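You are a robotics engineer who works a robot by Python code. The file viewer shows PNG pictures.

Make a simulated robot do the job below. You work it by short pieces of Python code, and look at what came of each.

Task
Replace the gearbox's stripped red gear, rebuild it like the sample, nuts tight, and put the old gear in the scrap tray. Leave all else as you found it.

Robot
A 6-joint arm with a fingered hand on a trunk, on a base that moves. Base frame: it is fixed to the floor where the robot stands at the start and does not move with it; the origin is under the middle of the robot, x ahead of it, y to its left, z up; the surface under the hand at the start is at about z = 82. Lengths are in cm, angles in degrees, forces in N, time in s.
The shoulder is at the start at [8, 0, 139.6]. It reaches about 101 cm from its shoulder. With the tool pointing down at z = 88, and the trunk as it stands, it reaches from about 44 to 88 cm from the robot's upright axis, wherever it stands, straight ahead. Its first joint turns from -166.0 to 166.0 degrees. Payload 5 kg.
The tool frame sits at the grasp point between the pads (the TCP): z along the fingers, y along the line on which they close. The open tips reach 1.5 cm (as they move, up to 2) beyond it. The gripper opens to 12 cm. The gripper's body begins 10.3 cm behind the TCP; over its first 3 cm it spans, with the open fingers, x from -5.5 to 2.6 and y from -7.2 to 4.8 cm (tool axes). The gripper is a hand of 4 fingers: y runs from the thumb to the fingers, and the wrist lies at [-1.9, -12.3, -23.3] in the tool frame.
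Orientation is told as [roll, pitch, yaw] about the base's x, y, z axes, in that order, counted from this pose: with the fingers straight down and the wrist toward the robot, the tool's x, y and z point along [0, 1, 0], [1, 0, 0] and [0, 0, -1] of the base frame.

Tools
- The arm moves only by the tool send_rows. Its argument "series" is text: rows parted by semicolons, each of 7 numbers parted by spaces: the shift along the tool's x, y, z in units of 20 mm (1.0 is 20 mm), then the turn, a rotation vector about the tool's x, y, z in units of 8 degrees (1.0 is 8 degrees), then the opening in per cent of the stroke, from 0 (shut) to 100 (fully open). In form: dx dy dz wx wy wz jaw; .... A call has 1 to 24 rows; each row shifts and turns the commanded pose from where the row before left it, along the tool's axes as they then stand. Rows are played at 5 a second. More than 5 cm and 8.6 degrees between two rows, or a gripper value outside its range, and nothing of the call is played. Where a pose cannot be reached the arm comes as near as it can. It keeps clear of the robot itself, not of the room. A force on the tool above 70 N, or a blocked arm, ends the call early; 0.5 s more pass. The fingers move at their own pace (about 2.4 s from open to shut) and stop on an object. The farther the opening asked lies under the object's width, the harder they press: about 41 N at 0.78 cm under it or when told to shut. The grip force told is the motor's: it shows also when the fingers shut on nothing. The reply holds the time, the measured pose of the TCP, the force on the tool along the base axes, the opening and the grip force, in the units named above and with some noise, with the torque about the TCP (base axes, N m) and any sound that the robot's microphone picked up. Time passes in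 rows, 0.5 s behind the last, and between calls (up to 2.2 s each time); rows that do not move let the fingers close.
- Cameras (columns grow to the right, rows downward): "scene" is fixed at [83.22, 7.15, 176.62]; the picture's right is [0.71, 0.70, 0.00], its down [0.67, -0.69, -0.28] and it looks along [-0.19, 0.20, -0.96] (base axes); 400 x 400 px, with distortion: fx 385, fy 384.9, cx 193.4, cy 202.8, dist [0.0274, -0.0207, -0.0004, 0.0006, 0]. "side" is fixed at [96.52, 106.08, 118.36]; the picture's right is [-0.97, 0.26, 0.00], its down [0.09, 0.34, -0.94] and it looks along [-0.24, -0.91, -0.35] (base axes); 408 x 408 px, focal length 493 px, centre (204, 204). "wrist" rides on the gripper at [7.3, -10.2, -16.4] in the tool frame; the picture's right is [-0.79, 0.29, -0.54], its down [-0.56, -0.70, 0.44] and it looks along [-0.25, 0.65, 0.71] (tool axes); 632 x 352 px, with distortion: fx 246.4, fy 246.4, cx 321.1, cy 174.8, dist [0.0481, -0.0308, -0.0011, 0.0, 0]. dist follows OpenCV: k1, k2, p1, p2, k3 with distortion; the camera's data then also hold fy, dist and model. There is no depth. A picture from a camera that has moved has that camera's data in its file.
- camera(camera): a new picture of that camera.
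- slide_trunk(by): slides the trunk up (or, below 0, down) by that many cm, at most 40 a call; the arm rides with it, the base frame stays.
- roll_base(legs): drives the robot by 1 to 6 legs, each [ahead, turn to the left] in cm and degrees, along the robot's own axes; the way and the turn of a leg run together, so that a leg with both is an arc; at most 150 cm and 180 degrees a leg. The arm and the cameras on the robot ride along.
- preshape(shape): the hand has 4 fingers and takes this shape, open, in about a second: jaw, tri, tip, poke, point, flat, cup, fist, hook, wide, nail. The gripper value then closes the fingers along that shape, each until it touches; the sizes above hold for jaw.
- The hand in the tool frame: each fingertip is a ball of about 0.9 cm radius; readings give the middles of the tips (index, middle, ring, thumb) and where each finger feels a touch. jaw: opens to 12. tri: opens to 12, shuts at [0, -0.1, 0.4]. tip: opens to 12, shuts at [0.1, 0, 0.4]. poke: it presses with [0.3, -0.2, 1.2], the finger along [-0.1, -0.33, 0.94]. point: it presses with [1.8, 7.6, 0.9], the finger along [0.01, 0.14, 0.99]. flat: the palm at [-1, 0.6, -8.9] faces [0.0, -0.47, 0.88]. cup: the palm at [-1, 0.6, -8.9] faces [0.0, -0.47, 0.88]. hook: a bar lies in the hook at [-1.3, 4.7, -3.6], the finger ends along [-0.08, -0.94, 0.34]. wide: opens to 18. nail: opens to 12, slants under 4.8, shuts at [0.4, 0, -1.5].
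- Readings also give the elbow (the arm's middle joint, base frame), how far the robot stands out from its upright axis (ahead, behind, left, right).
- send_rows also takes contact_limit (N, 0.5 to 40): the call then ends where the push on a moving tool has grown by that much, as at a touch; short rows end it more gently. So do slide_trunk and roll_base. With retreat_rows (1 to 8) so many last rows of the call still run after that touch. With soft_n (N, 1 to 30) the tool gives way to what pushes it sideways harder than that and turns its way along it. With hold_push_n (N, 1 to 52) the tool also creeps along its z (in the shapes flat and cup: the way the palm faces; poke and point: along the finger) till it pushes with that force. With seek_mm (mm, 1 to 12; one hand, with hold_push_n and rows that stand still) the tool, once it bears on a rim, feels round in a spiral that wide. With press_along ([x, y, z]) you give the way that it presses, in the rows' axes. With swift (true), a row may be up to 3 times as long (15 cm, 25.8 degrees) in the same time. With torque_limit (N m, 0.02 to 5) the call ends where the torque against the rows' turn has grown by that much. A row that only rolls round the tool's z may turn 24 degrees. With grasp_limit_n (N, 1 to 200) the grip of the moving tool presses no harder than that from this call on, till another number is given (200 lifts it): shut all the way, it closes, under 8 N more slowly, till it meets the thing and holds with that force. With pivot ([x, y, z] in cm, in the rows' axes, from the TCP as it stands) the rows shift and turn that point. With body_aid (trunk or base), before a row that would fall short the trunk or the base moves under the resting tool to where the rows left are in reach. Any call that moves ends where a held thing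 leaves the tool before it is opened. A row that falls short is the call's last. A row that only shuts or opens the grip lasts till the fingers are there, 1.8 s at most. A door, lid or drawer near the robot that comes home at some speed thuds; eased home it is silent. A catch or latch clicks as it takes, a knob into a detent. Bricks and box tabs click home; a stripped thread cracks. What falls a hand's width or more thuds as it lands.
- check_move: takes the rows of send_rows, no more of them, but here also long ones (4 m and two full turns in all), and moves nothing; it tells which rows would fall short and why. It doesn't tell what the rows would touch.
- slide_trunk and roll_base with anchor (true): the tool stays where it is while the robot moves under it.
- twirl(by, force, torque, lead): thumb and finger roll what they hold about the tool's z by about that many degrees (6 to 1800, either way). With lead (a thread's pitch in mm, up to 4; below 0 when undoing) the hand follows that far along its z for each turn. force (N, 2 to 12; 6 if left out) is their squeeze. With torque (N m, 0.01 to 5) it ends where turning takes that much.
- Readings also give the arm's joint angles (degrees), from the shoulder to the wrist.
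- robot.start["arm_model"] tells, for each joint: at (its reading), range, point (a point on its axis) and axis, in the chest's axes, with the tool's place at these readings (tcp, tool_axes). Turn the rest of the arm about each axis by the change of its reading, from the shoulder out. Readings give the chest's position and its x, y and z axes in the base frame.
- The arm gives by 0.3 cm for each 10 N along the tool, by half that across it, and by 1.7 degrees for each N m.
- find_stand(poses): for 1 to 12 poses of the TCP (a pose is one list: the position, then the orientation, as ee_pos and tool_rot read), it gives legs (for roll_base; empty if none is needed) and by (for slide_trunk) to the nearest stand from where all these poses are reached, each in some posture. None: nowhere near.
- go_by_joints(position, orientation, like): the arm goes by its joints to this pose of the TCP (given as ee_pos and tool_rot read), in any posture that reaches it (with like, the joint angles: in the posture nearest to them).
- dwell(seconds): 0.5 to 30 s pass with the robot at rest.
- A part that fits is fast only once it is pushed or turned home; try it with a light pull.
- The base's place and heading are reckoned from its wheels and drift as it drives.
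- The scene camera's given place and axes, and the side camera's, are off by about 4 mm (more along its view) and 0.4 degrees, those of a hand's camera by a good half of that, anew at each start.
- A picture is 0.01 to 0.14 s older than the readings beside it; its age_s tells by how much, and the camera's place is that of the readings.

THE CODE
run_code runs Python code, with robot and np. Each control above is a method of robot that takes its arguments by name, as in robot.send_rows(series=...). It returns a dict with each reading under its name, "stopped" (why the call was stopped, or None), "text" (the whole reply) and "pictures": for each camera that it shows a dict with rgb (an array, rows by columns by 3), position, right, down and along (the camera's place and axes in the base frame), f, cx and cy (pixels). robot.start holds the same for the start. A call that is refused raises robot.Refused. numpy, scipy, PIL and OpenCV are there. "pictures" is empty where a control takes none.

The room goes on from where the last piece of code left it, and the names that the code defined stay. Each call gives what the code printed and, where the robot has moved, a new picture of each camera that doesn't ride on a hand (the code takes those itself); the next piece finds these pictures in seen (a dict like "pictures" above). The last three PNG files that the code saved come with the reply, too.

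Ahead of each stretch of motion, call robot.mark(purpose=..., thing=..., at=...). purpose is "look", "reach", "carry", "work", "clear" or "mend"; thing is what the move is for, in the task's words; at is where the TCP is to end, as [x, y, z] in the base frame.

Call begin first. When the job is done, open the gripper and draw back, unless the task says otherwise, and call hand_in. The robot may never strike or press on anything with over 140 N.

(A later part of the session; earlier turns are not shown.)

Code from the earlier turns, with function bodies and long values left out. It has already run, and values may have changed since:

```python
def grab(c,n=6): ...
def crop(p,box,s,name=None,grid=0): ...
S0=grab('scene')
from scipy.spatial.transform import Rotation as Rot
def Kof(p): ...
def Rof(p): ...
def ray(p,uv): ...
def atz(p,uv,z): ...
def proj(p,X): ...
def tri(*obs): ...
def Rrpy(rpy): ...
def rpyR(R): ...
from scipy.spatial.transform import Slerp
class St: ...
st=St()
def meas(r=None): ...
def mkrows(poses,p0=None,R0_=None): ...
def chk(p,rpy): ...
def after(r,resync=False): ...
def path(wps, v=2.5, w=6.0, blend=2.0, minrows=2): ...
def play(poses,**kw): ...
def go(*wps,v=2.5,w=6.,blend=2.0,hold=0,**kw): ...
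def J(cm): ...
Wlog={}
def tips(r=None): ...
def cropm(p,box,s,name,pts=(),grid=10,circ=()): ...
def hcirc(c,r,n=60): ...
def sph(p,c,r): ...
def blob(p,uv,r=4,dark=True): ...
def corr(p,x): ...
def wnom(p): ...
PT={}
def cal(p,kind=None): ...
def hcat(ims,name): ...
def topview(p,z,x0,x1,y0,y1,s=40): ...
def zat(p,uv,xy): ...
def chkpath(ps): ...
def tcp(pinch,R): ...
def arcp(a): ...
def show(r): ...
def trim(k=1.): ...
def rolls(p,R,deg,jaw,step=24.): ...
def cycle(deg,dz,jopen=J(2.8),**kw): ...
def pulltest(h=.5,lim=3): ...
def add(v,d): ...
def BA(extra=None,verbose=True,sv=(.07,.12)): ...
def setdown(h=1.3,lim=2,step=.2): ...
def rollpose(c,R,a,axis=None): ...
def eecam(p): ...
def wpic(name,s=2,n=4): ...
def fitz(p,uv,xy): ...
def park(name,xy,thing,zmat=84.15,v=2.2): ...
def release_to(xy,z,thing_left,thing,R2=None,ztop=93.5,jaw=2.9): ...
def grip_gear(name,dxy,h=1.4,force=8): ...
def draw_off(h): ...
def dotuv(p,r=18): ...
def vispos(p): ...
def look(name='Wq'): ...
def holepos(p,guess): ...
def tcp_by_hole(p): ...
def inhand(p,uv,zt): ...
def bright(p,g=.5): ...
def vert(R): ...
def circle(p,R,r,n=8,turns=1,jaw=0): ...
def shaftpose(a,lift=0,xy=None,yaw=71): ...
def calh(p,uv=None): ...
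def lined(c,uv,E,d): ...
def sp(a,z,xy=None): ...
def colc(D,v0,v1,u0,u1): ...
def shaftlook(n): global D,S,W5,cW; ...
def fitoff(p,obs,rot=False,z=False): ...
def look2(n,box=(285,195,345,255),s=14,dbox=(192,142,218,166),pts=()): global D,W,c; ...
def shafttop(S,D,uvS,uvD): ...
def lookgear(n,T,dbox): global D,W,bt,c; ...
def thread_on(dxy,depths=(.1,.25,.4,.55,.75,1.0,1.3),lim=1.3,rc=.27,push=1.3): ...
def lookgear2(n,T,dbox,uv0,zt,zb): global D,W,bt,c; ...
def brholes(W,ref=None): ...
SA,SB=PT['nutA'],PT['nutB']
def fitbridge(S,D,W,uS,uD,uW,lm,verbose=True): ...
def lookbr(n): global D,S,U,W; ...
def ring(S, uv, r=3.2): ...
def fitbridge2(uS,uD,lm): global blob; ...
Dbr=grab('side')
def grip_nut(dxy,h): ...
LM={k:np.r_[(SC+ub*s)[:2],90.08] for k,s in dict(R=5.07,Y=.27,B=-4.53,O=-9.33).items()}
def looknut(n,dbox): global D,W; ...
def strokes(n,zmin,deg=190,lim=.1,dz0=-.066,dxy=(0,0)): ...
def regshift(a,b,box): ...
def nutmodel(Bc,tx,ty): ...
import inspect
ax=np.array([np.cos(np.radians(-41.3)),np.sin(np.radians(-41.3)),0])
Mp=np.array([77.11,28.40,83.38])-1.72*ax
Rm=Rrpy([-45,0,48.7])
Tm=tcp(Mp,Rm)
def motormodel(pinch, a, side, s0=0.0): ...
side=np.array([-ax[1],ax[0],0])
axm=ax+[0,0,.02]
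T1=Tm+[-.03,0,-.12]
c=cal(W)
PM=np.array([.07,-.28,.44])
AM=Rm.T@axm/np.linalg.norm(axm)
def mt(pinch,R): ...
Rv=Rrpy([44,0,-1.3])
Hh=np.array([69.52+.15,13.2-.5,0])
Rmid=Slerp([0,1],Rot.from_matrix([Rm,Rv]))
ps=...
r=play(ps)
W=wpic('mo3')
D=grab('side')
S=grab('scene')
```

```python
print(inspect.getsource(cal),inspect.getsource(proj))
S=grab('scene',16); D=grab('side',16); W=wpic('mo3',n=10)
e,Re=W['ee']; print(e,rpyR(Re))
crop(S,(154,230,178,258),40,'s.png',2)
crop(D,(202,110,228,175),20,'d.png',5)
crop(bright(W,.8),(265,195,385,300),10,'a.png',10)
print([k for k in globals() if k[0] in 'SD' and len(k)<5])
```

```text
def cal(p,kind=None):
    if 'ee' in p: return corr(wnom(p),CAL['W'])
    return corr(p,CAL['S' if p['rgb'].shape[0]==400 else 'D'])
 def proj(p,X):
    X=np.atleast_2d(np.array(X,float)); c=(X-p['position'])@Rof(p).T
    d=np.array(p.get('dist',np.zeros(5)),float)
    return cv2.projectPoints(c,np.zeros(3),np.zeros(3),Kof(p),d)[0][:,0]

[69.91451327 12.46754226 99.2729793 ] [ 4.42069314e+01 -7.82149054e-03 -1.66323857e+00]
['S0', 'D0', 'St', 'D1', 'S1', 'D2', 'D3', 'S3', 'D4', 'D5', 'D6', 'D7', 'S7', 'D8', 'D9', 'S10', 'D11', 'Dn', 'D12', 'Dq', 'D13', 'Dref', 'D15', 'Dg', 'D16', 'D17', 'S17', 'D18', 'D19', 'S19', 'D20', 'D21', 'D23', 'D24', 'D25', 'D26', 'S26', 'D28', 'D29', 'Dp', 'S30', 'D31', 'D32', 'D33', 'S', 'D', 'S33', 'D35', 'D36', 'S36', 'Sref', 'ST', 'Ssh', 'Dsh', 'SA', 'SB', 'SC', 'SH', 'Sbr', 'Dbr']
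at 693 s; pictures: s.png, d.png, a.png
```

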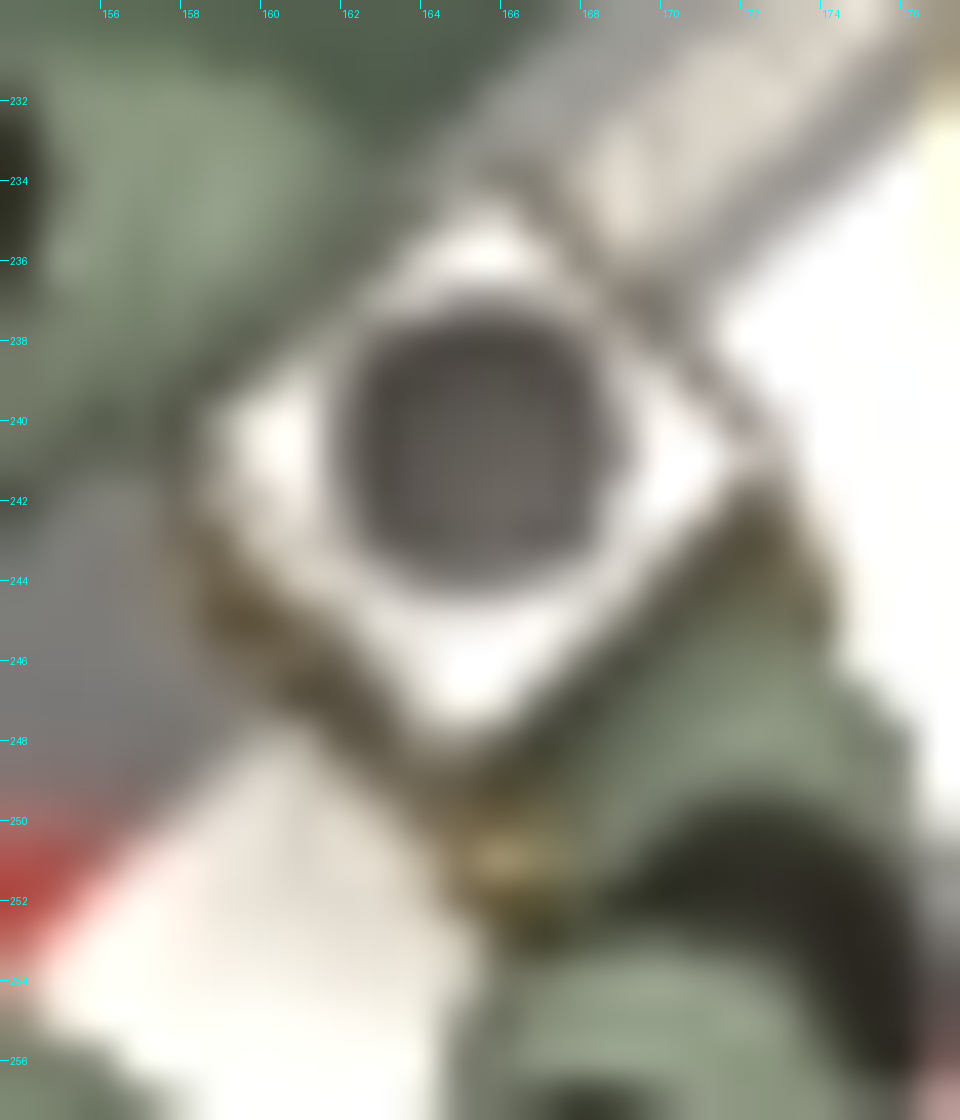

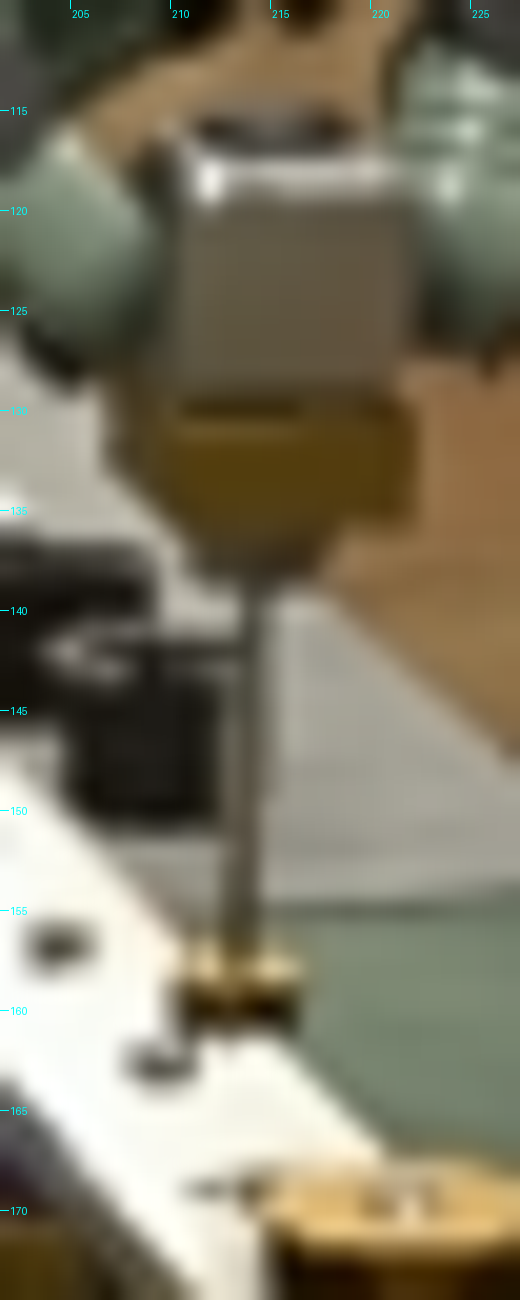

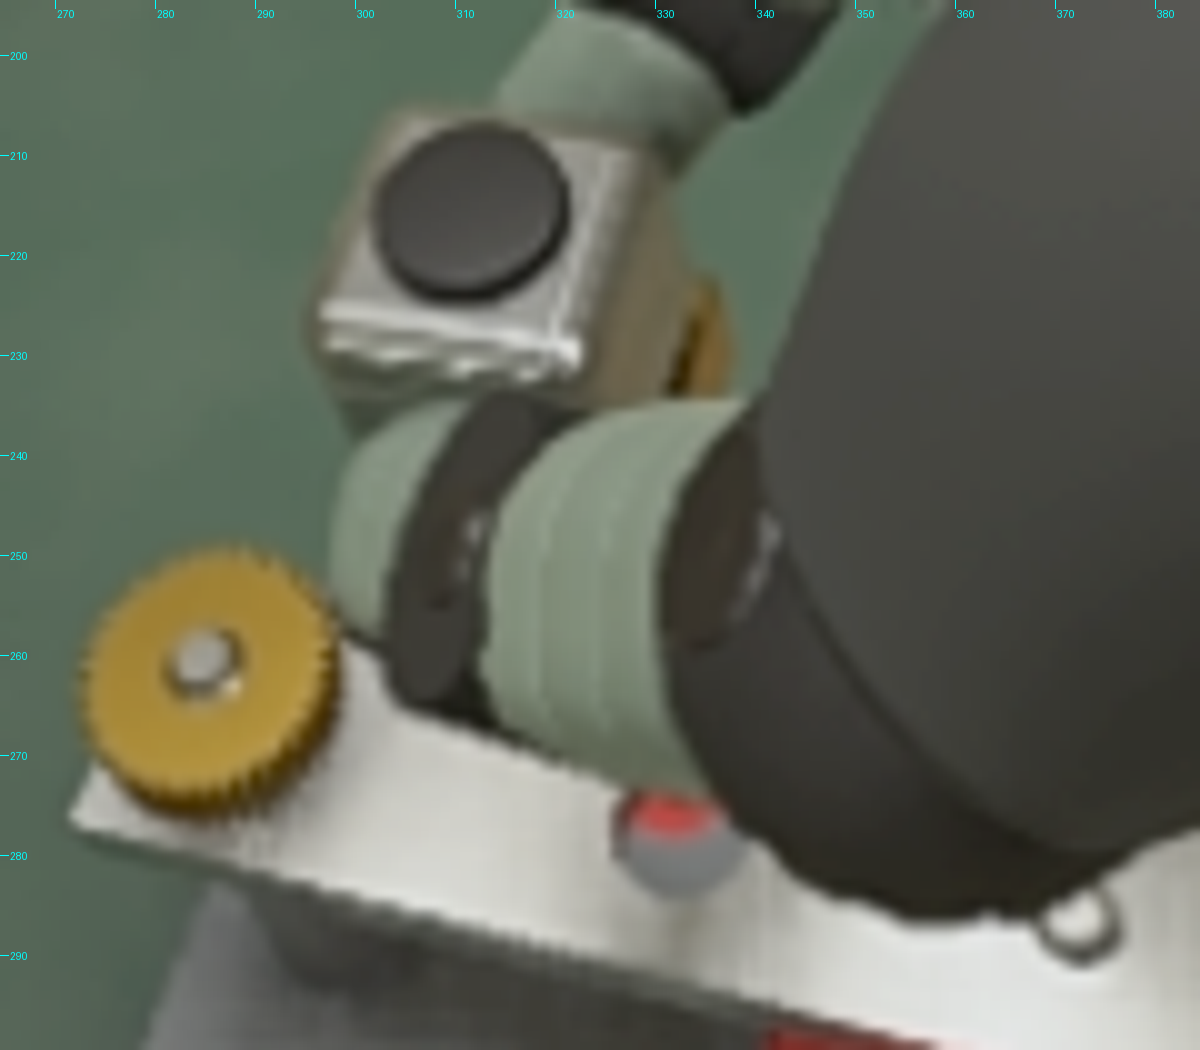

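```python
cS,cD=cal(S),cal(D)
offm,cW=fitoff(W,[(SA,(284.4,260.2)),(LM['R'],(372.5,286.3)),(LM['Y'],(423.6,298.6)),(LM['B'],(482.6,312.3)),(PT['c2'],(278.2,319.6)),(PT['h1'],blob(W,(174,229),5))],z=True,rot=True)
cap,res=tri((cW,np.array((311.3,215.2))),(cS,np.array((165.4,240.7))),(cD,np.array((215.0,115.3)))); print('cap',cap,res)
HB=np.array([69.52,13.2,89.65])
print('hole in scene',proj(cS,HB),'side',proj(cD,HB),'wrist',proj(cW,HB))
for z in (91.2,91.7,100.5): print(z,proj(cS,[69.52,13.2,z]),proj(cD,[69.52,13.2,z]))
print('stud',proj(cS,SA),proj(cD,SA))
ims=[];imd=[]
for dy in (-.35,-.15,.05):
    # pinion centre on the side camera's ray at given y
    v=ray(cD,np.array((213.2,158.9))); P=cD['position']+v*(13.2+dy-cD['position'][1])/v[1]
    a=(P-cap)/np.linalg.norm(P-cap); print(dy,P.round(2),np.linalg.norm(P-cap).round(2),a.round(3))
    M=motormodel(cap+a*1.48,a,[1,-.03,0])
    ims.append(cropm({**cS,'rgb':S['rgb']},(156,232,176,258),26,'t.png',circ=M,grid=2))
    imd.append(cropm({**cW,'rgb':bright(W,.8)['rgb']},(292,200,345,290),10,'t.png',circ=M,grid=10))
hcat(ims,'s.png'); hcat(imd,'a.png')
```

```text
off [-0.22  0.6   0.29  0.34] res [ 2.2  1.1  0.5 -0.8  0.6 -0.7  0.2 -0.5 -5.7  0.7  2.3  0.8  0.6  0.2]
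cap [ 69.61  13.57 100.74] [array([1.3, 0.2]), array([ 0.3, -0.5]), array([-0.1, -0.1])]
hole in scene [[167.43564549 250.10035206]] side [[214.45557075 168.88714734]] wrist [[334.1281956  277.37143034]]
91.2 [[167.01490954 248.99366748]] [[214.50438259 161.58678618]]
91.7 [[166.87607528 248.62849345]] [[214.52024264 159.21473638]]
100.5 [[164.15053216 241.46047155]] [[214.8088675  116.04763574]]
stud [[184.01509463 232.84638347]] [[221.6698488  169.33759623]]
-0.35 [69.7  12.85 91.69] 9.08 [ 0.01  -0.079 -0.997]
-0.15 [69.76 13.05 91.75] 9.01 [ 0.017 -0.058 -0.998]
0.05 [69.82 13.25 91.8 ] 8.94 [ 0.023 -0.036 -0.999]
at 693 s; pictures: t.png, s.png, a.png
```

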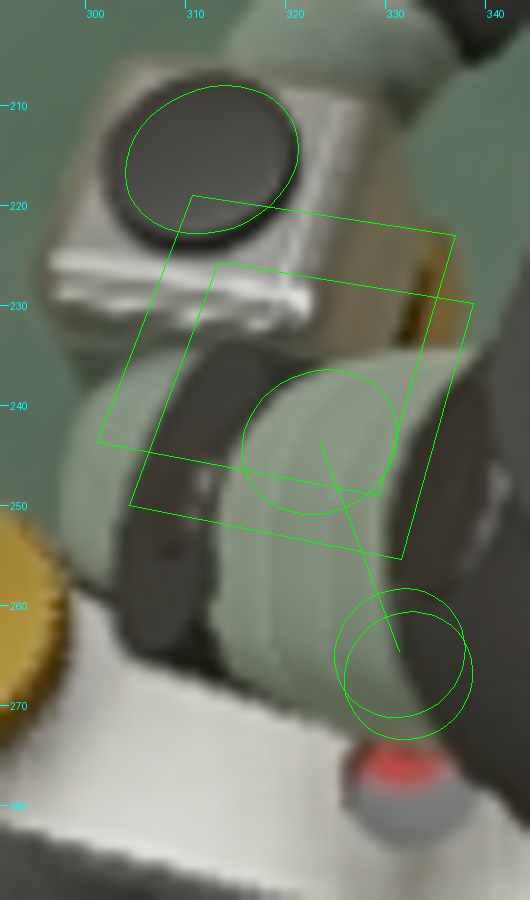

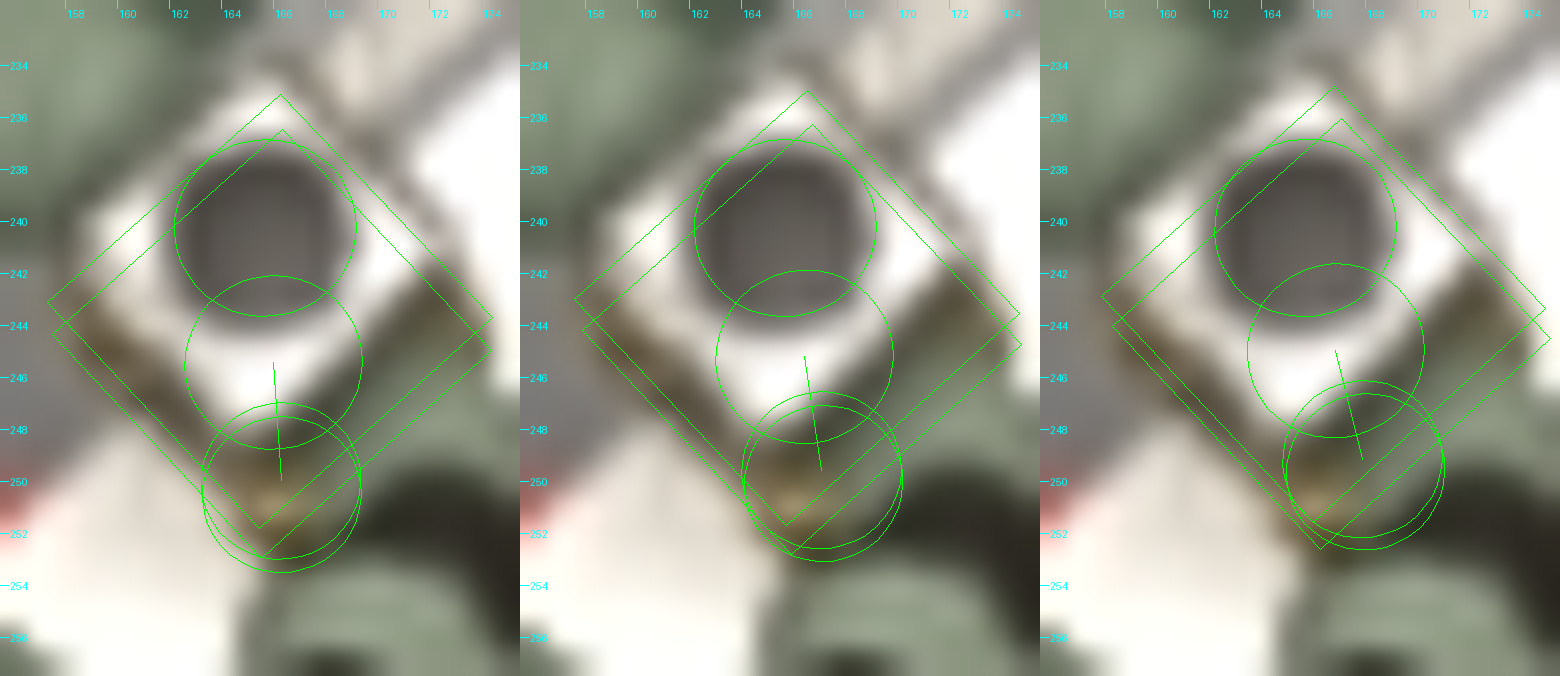

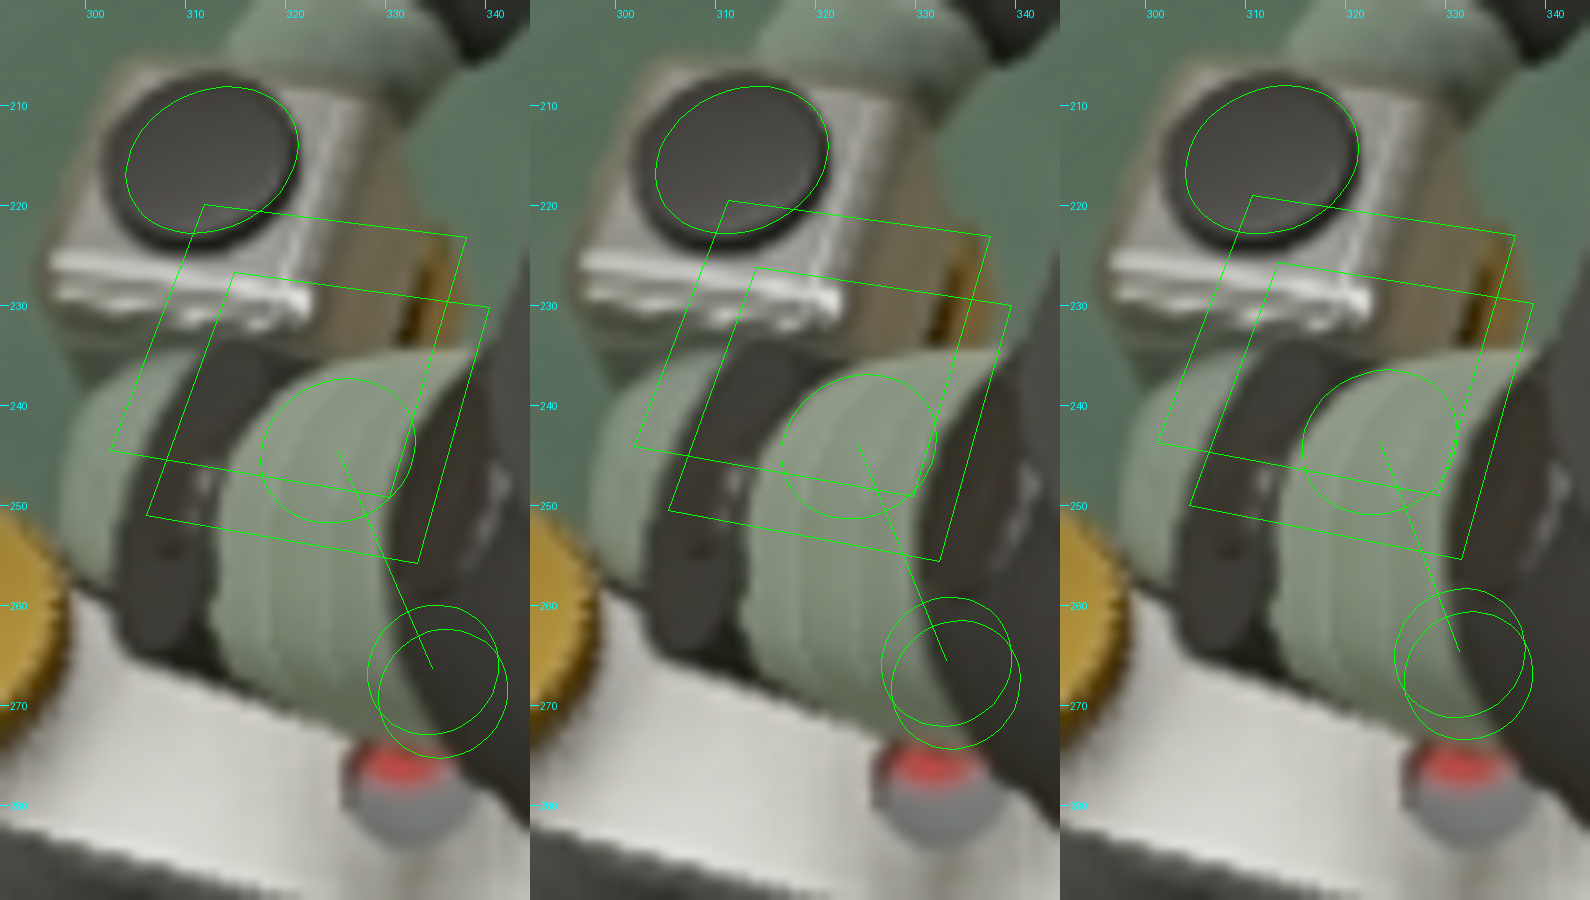

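```python
offm,cW=fitoff(W,[(SA,(284.4,260.2)),(LM['R'],(372.5,286.3)),(LM['Y'],(423.6,298.6)),(LM['B'],(482.6,312.3))],z=True,rot=False)
cap,res=tri((cW,np.array((311.3,215.2))),(cS,np.array((165.4,240.7))),(cD,np.array((215.0,115.3)))); print('cap',cap,res)
print(tri((cS,np.array((165.4,240.7))),(cD,np.array((215.0,115.3)))))
print(proj(cW,PT['c2']),proj(cW,PT['h1']))
t=np.linspace(0,2*np.pi,50); hc=lambda z,r=.75:np.c_[69.52+r*np.cos(t),13.2+r*np.sin(t),z+0*t]
a=cropm({**cW,'rgb':bright(W,.8)['rgb']},(318,265,348,292),24,'t.png',circ=[hc(89.65),hc(88.85)],grid=5)
b=crop(bright(Wlog['mo2'],.6),(292,200,345,240),14,None,5); c_=crop(bright(W,.9),(292,200,345,240),14,None,5)
hcat([b,c_],'a.png')
crop(W,(260,290,300,335),14,'s.png',5)
# seated motor in the first pictures
print('seated cap in S0',blob(S0,proj(cS,PT['motor'])[0],5),proj(cS,PT['motor']))
```

```text
off [-0.02  0.52 -0.02  0.  ] res [ 0.   1.7 -0.6 -0.5  0.1 -0.5  0.4 -0.4 -0.   0.1]
cap [ 69.61  13.48 100.71] [array([0. , 0.2]), array([-0. , -0.1]), array([-0.2, -0. ])]
(array([ 69.6 ,  13.48, 100.7 ]), [array([-0.1, -0.1]), array([-0.2,  0. ])])
[[270.51592287 321.59779807]] [[173.16235058 230.74398493]]
seated cap in S0 (np.float64(166.85), np.float64(247.37)) [[166.34739331 247.27857658]]
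at 693 s; pictures: t.png, a.png, s.png
```

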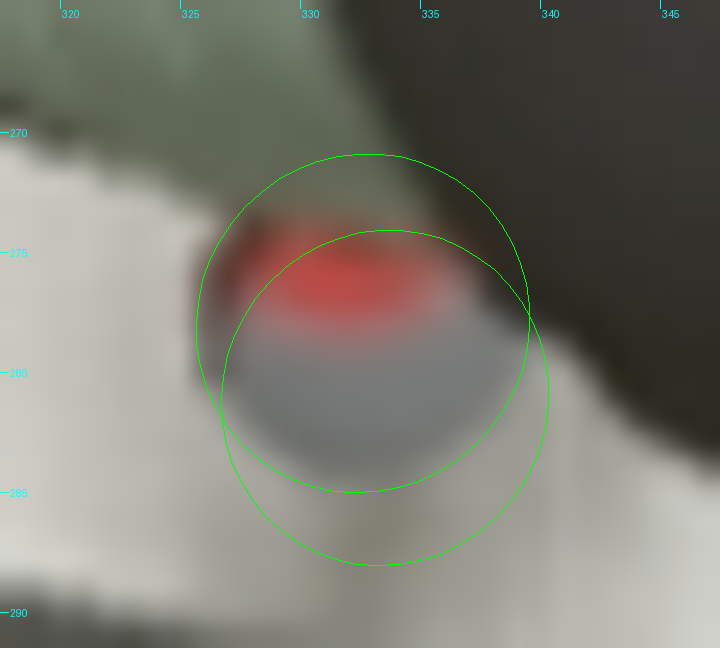

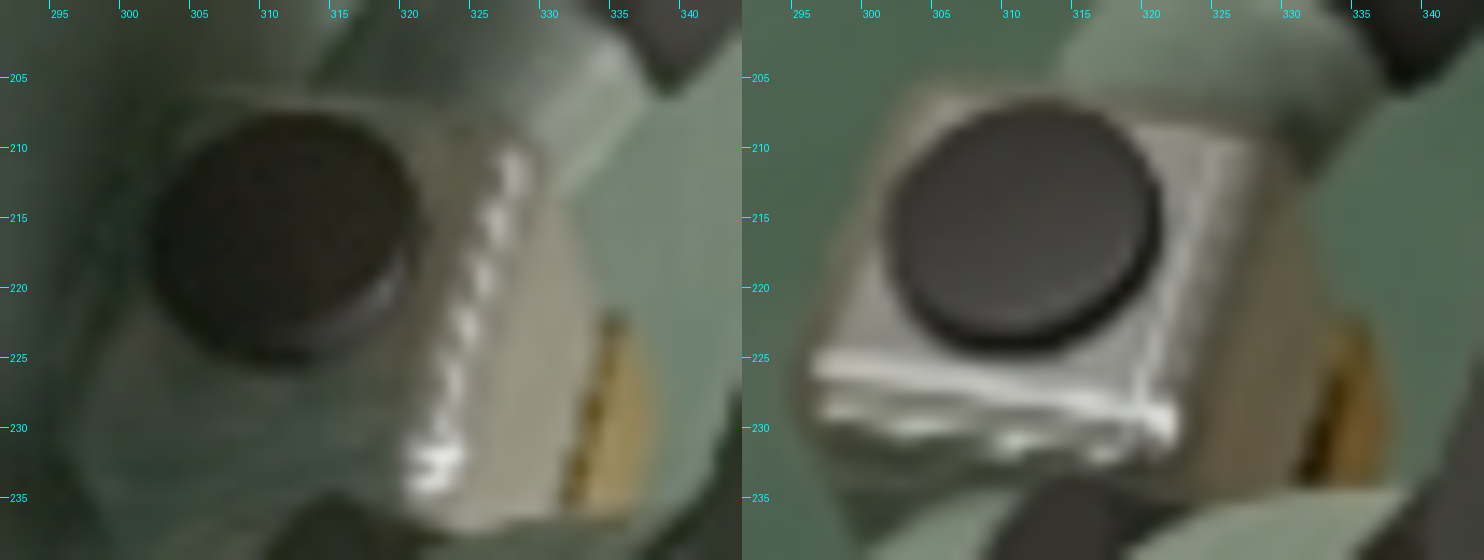

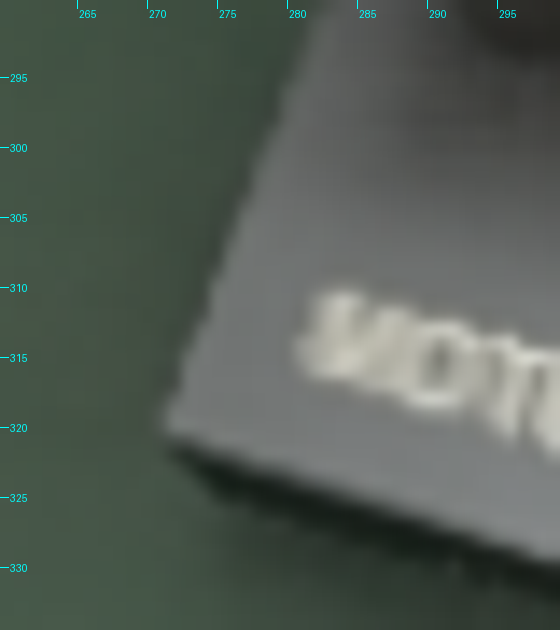

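```python
pinB=np.array([69.80,13.16,91.5])-offm[:3]      # pinion bottom, odom
e,Re=W['ee']; PB=Re.T@(pinB-e); print('pinion bottom in tool',PB)
Q=Rot.from_euler('xy',[2.0,1.2],degrees=True).as_matrix()
R2=Q@st.R; print(rpyR(R2))
tgt=np.array([69.55,13.2,90.05])-offm[:3]
p2=tgt-(Q@Re)@PB+(st.p-e); print(p2,st.p)
r=go((p2,R2,0),v=.6,w=1.0)
def lookm(n):
    global W,D,S
    S=grab('scene',12); D=grab('side',12); W=wpic(n,n=6)
lookm('mo4')
hcat([crop(D,(202,115,228,180),18,None,5),crop(S,(154,230,178,258),36,None,2)],'d.png'); crop(bright(W,.8),(265,195,385,300),10,'a.png',10)
```

```text
pinion bottom in tool [-5.27950186 -0.09787558  5.67533072]
[45.97227298  1.24505691 -1.2995148 ]
[69.85389479 12.10739303 97.80342282] [69.94185116 12.33773571 99.26788343]
time_s 694.5 | ee_pos [69.82, 12.17, 97.77] | tool_rot [45.6, 1.2, -1.6] | contact_force [0.0, 0.4, -0.3] | torque [-0.01, -0.01, 0.0] | grip_width 2.07 | finger_force 17.7 | touch [[0.13, 1.08, 0.5], None, None, [0.09, -1.41, 0.29]] | res [-0.03  0.06 -0.03] | STOP: None
at 694 s; pictures: scene, side, w.png, d.png, a.png
```

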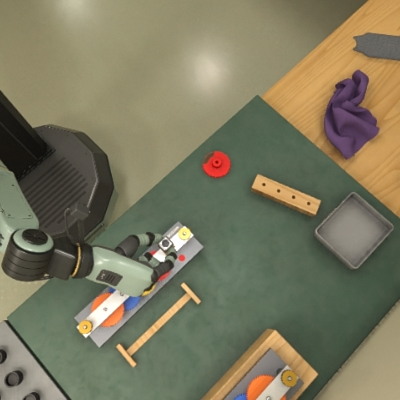

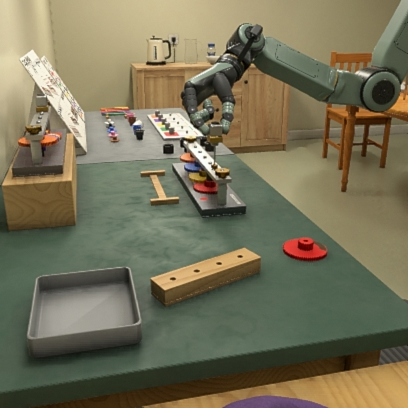

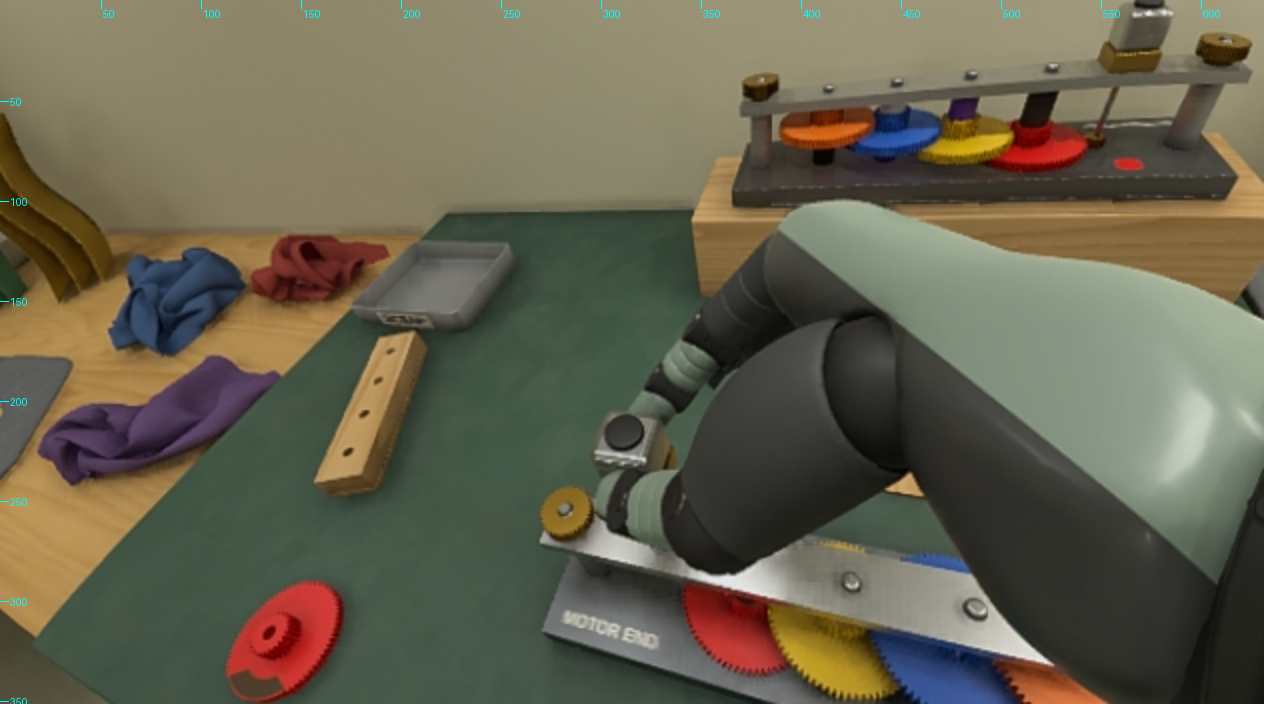

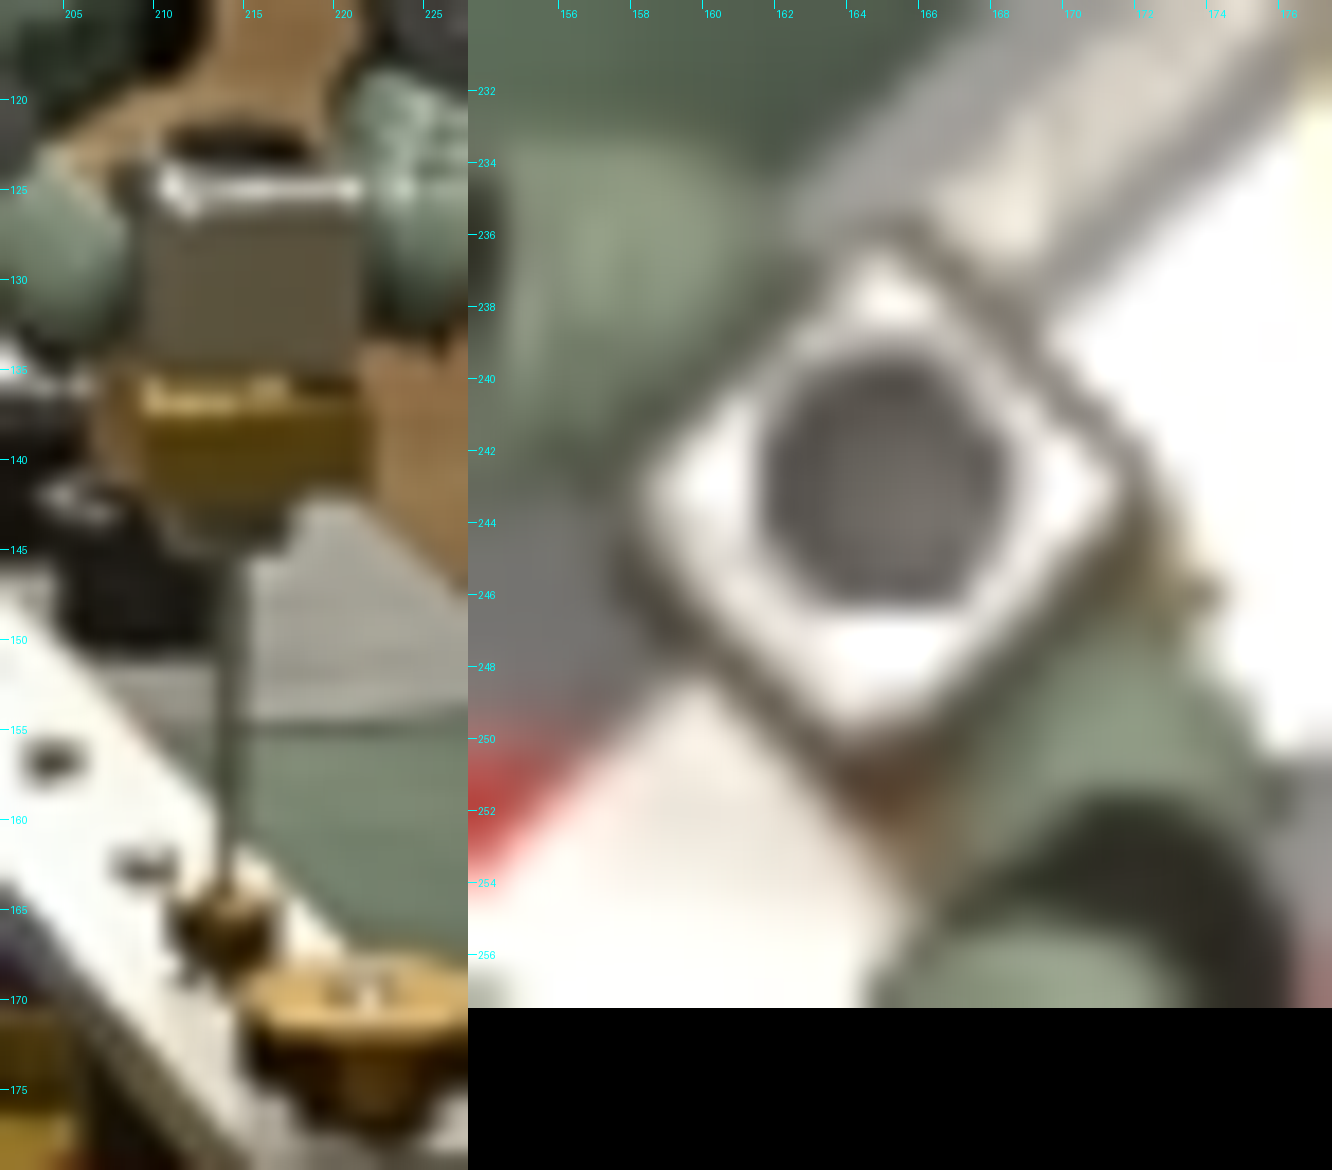

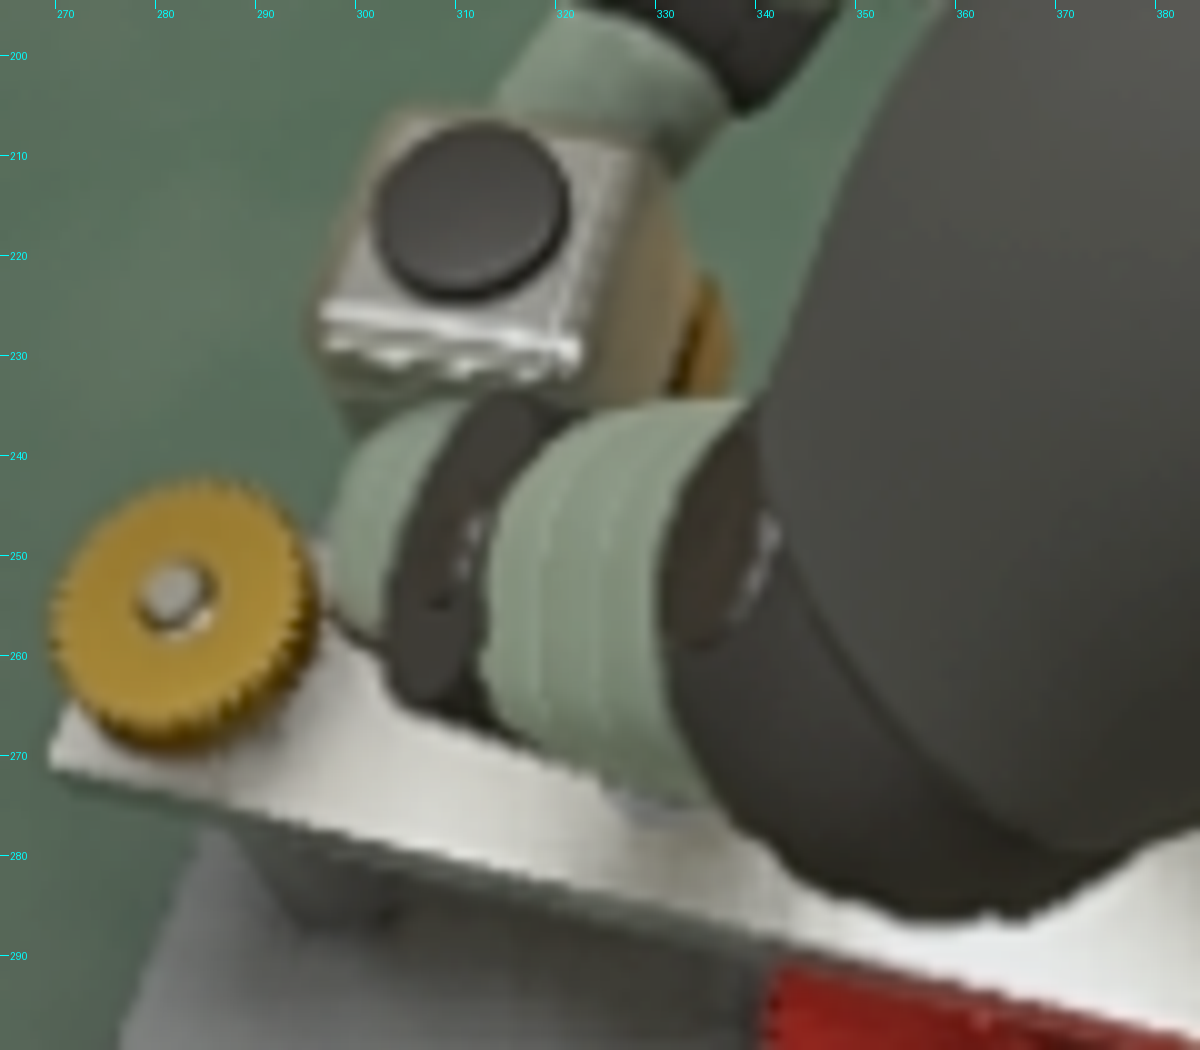

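```python
cap,res=tri((cS,np.array((165.05,242.8))),(cD,np.array((214.6,122.3)))); print(cap,res)
def prof(p,rows,c0,c1): return p['rgb'][rows[0]:rows[1],c0:c1].astype(float).mean((0,2)).round(0)
print('cols',np.arange(208,221))
for rr in ((155,159),(165,166),(166,167),(167,168),(168,169),(169,170)): print(rr,prof(D,rr,208,221))
print('hole only', prof(Dbr,(168,170),208,221))
e,Re=W['ee']; print(e+Re@PB+offm[:3])
```

```text
[69.6  13.24 99.27] [array([-0.1, -0.1]), array([-0.2,  0. ])]
cols [208 209 210 211 212 213 214 215 216 217 218 219 220]
(155, 159) [242. 226. 194. 158. 129. 107.  71.  90. 119. 120. 121. 119. 120.]
(165, 166) [249. 246. 235. 116.  85.  70. 108. 124. 106. 141. 218. 147. 107.]
(166, 167) [246. 248. 241. 103.  27.  40.  54.  50.  46. 135. 240. 219. 143.]
(167, 168) [247. 244. 241. 135.  49.  35.  30.  22.  37. 133. 231. 236. 215.]
(168, 169) [249. 241. 247. 219.  94.  51.  31.  35.  69. 135. 194. 193. 191.]
(169, 170) [244. 245. 238. 183. 107. 127.  66.  94. 144. 158. 169. 165. 145.]
hole only [252. 251. 247. 217. 177. 177. 143. 136. 154. 174. 205. 231. 209.]
[69.57784838 13.03814562 90.06838082]
at 694 s; pictures: none, as the robot has not moved
```

```python
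p=st.p+[-.10,.03,0]; R=st.R.copy()
r=play([(p-[0,0,z],R,0) for z in (.08,.2,.32,.44,.56,.7,.9,1.2,1.6,2.1)],contact_limit=1.5)
print(r['fingertips'])
lookm('mo5')
hcat([crop(D,(202,120,228,185),18,None,5),crop(S,(154,230,178,258),36,None,2)],'d.png'); crop(bright(W,.8),(265,195,385,300),10,'a.png',10)
```

```text
time_s 696.8 | ee_pos [69.59, 12.23, 95.62] | tool_rot [46.0, 1.4, -1.6] | contact_force [-0.3, -0.3, -1.0] | torque [0.03, 0.04, 0.02] | grip_width 2.07 | finger_force 17.9 | touch [[0.11, 1.04, 0.53], None, None, [0.08, -1.4, 0.33]] | res [-0.16  0.09 -0.08] | STOP: None
[[0.2, 1.67, 0.47], [-1.07, -0.33, -6.83], [-3.36, -0.58, -7.83], [0.13, -2.16, 0.22]]
at 697 s; pictures: scene, side, w.png, d.png, a.png
```

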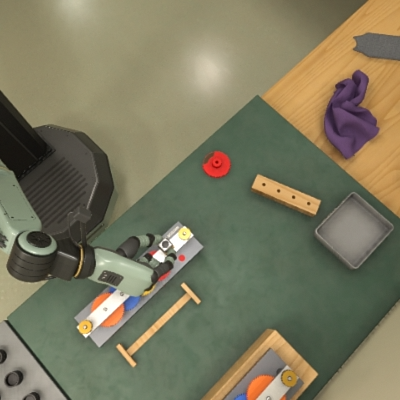

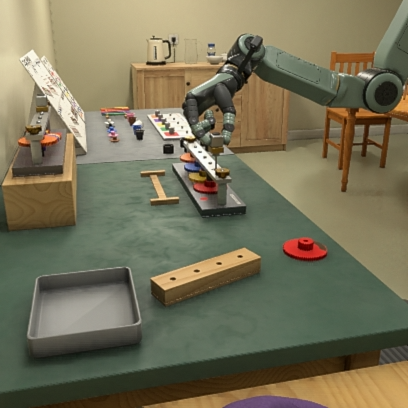

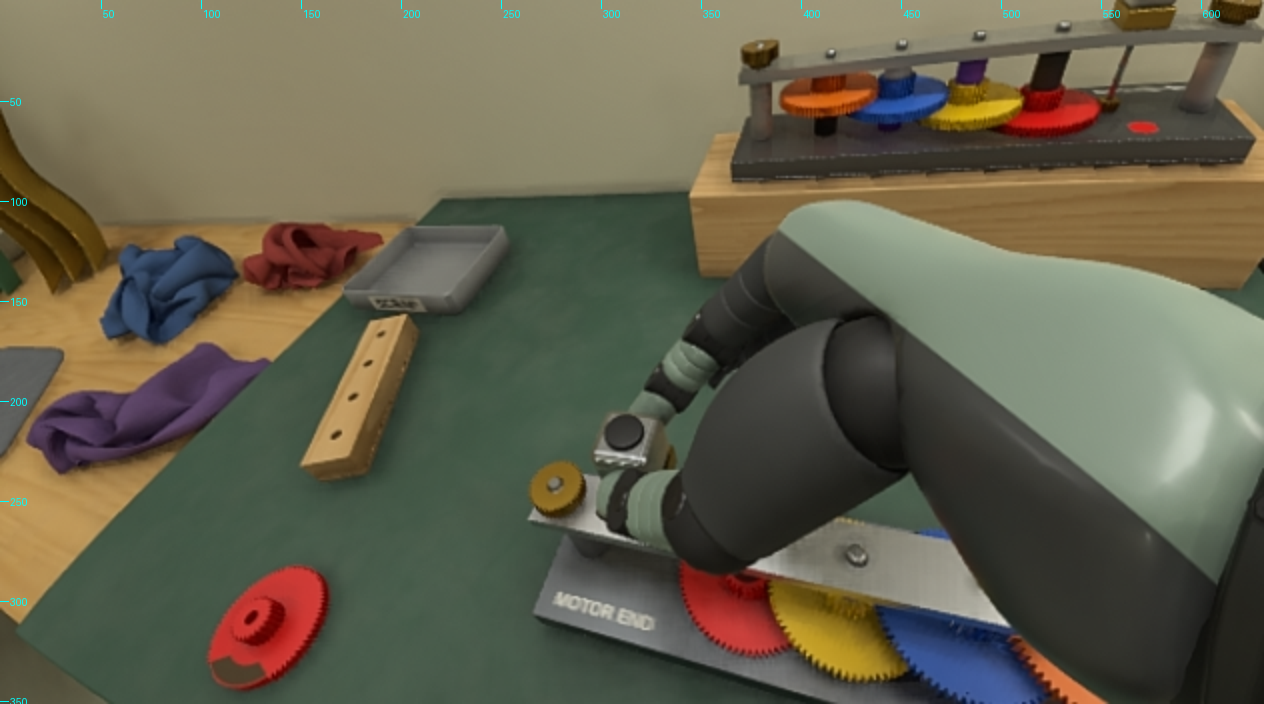

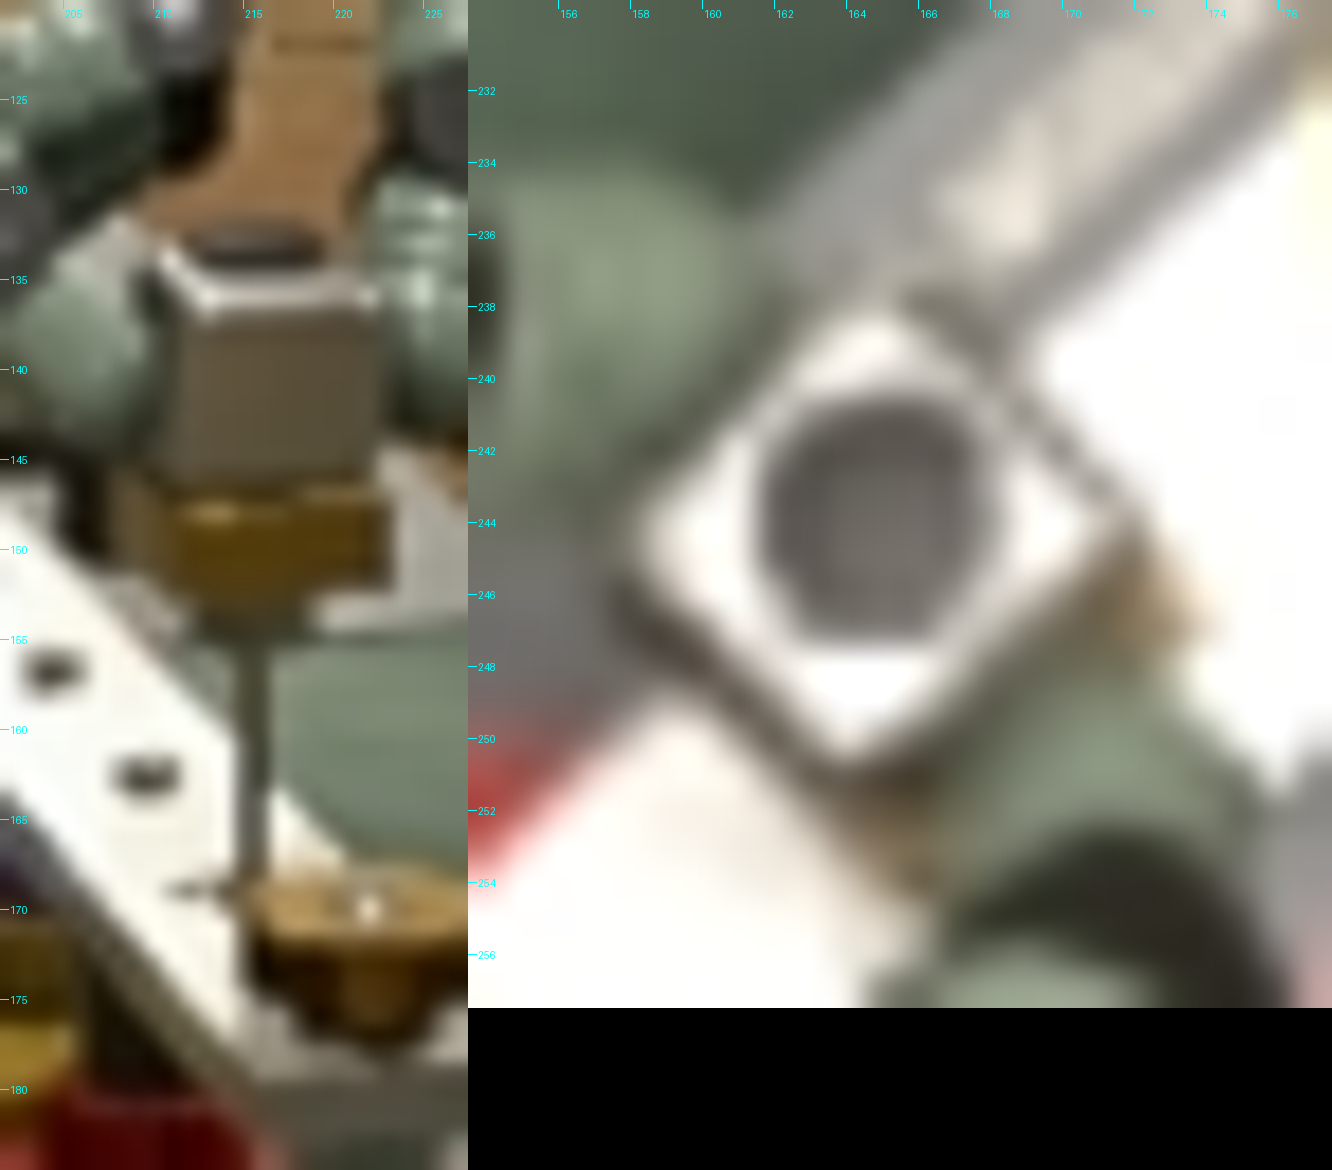

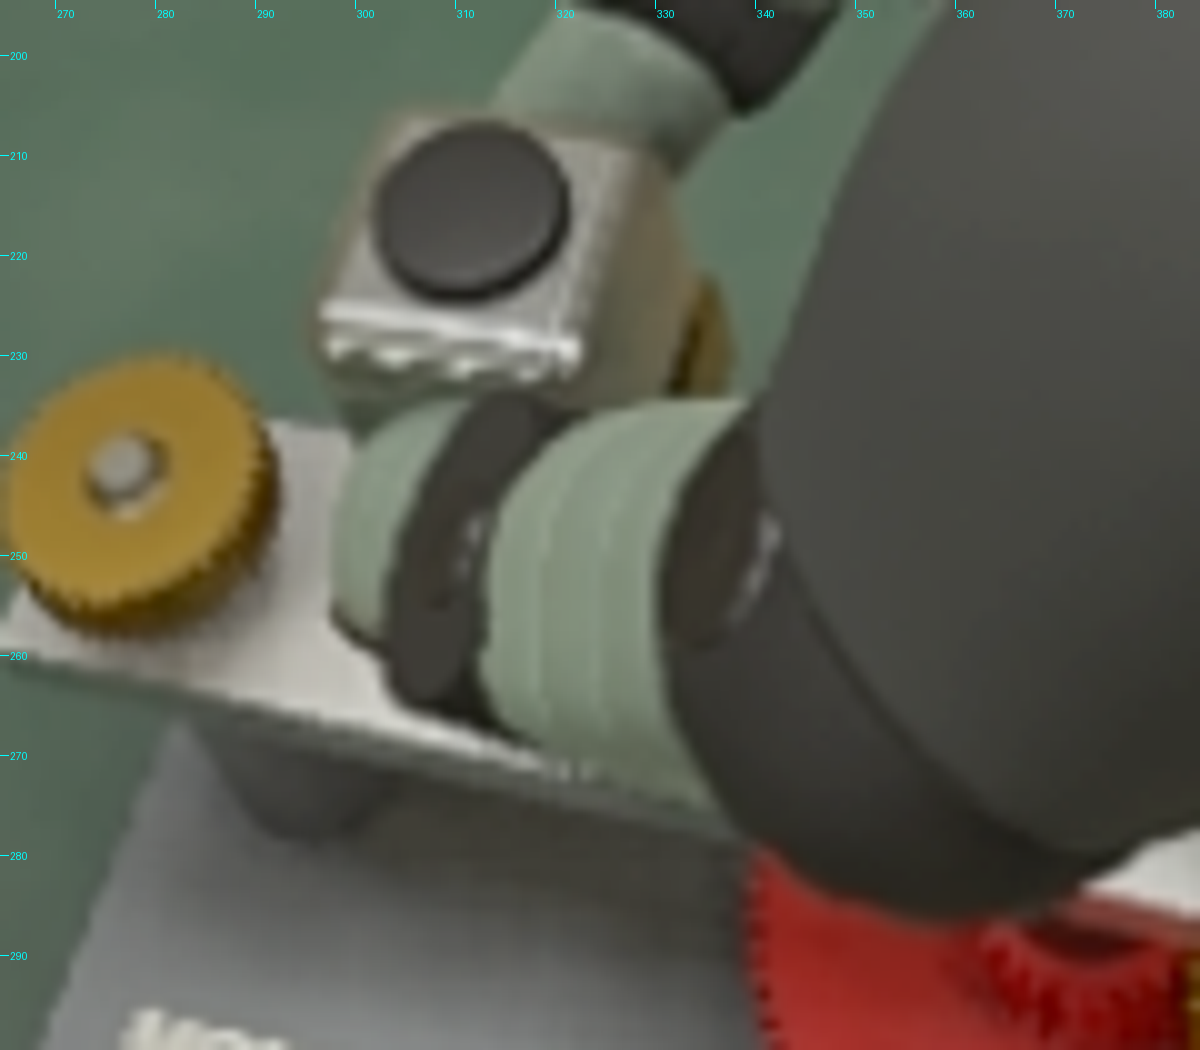

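```python
print(tri((cS,np.array((164.85,244.0))),(cD,np.array((215.7,132.8)))))
p=st.p+[.13,0.0,0]; R=st.R.copy()
r=play([(p-[0,0,z],R,0) for z in (.4,.9,1.4,1.9,2.25,2.5)],contact_limit=1.5)
lookm('mo6')
hcat([crop(D,(202,135,228,200),18,None,5),crop(S,(154,232,178,260),36,None,2)],'d.png'); crop(bright(W,.8),(255,195,385,310),9,'a.png',10)
```

```text
(array([69.36, 13.21, 97.14]), [array([-0.1, -0.2]), array([-0.2,  0. ])])
time_s 698.3 | ee_pos [69.68, 12.13, 93.21] | tool_rot [46.0, 1.4, -1.6] | contact_force [1.0, 0.1, -0.6] | torque [-0.01, 0.04, 0.0] | grip_width 2.07 | finger_force 18.3 | touch [[0.1, 1.15, 0.53], None, None, [0.12, -1.38, 0.28]] | res [-0.2  -0.01  0.01] | STOP: None
at 698 s; pictures: scene, side, w.png, d.png, a.png
```

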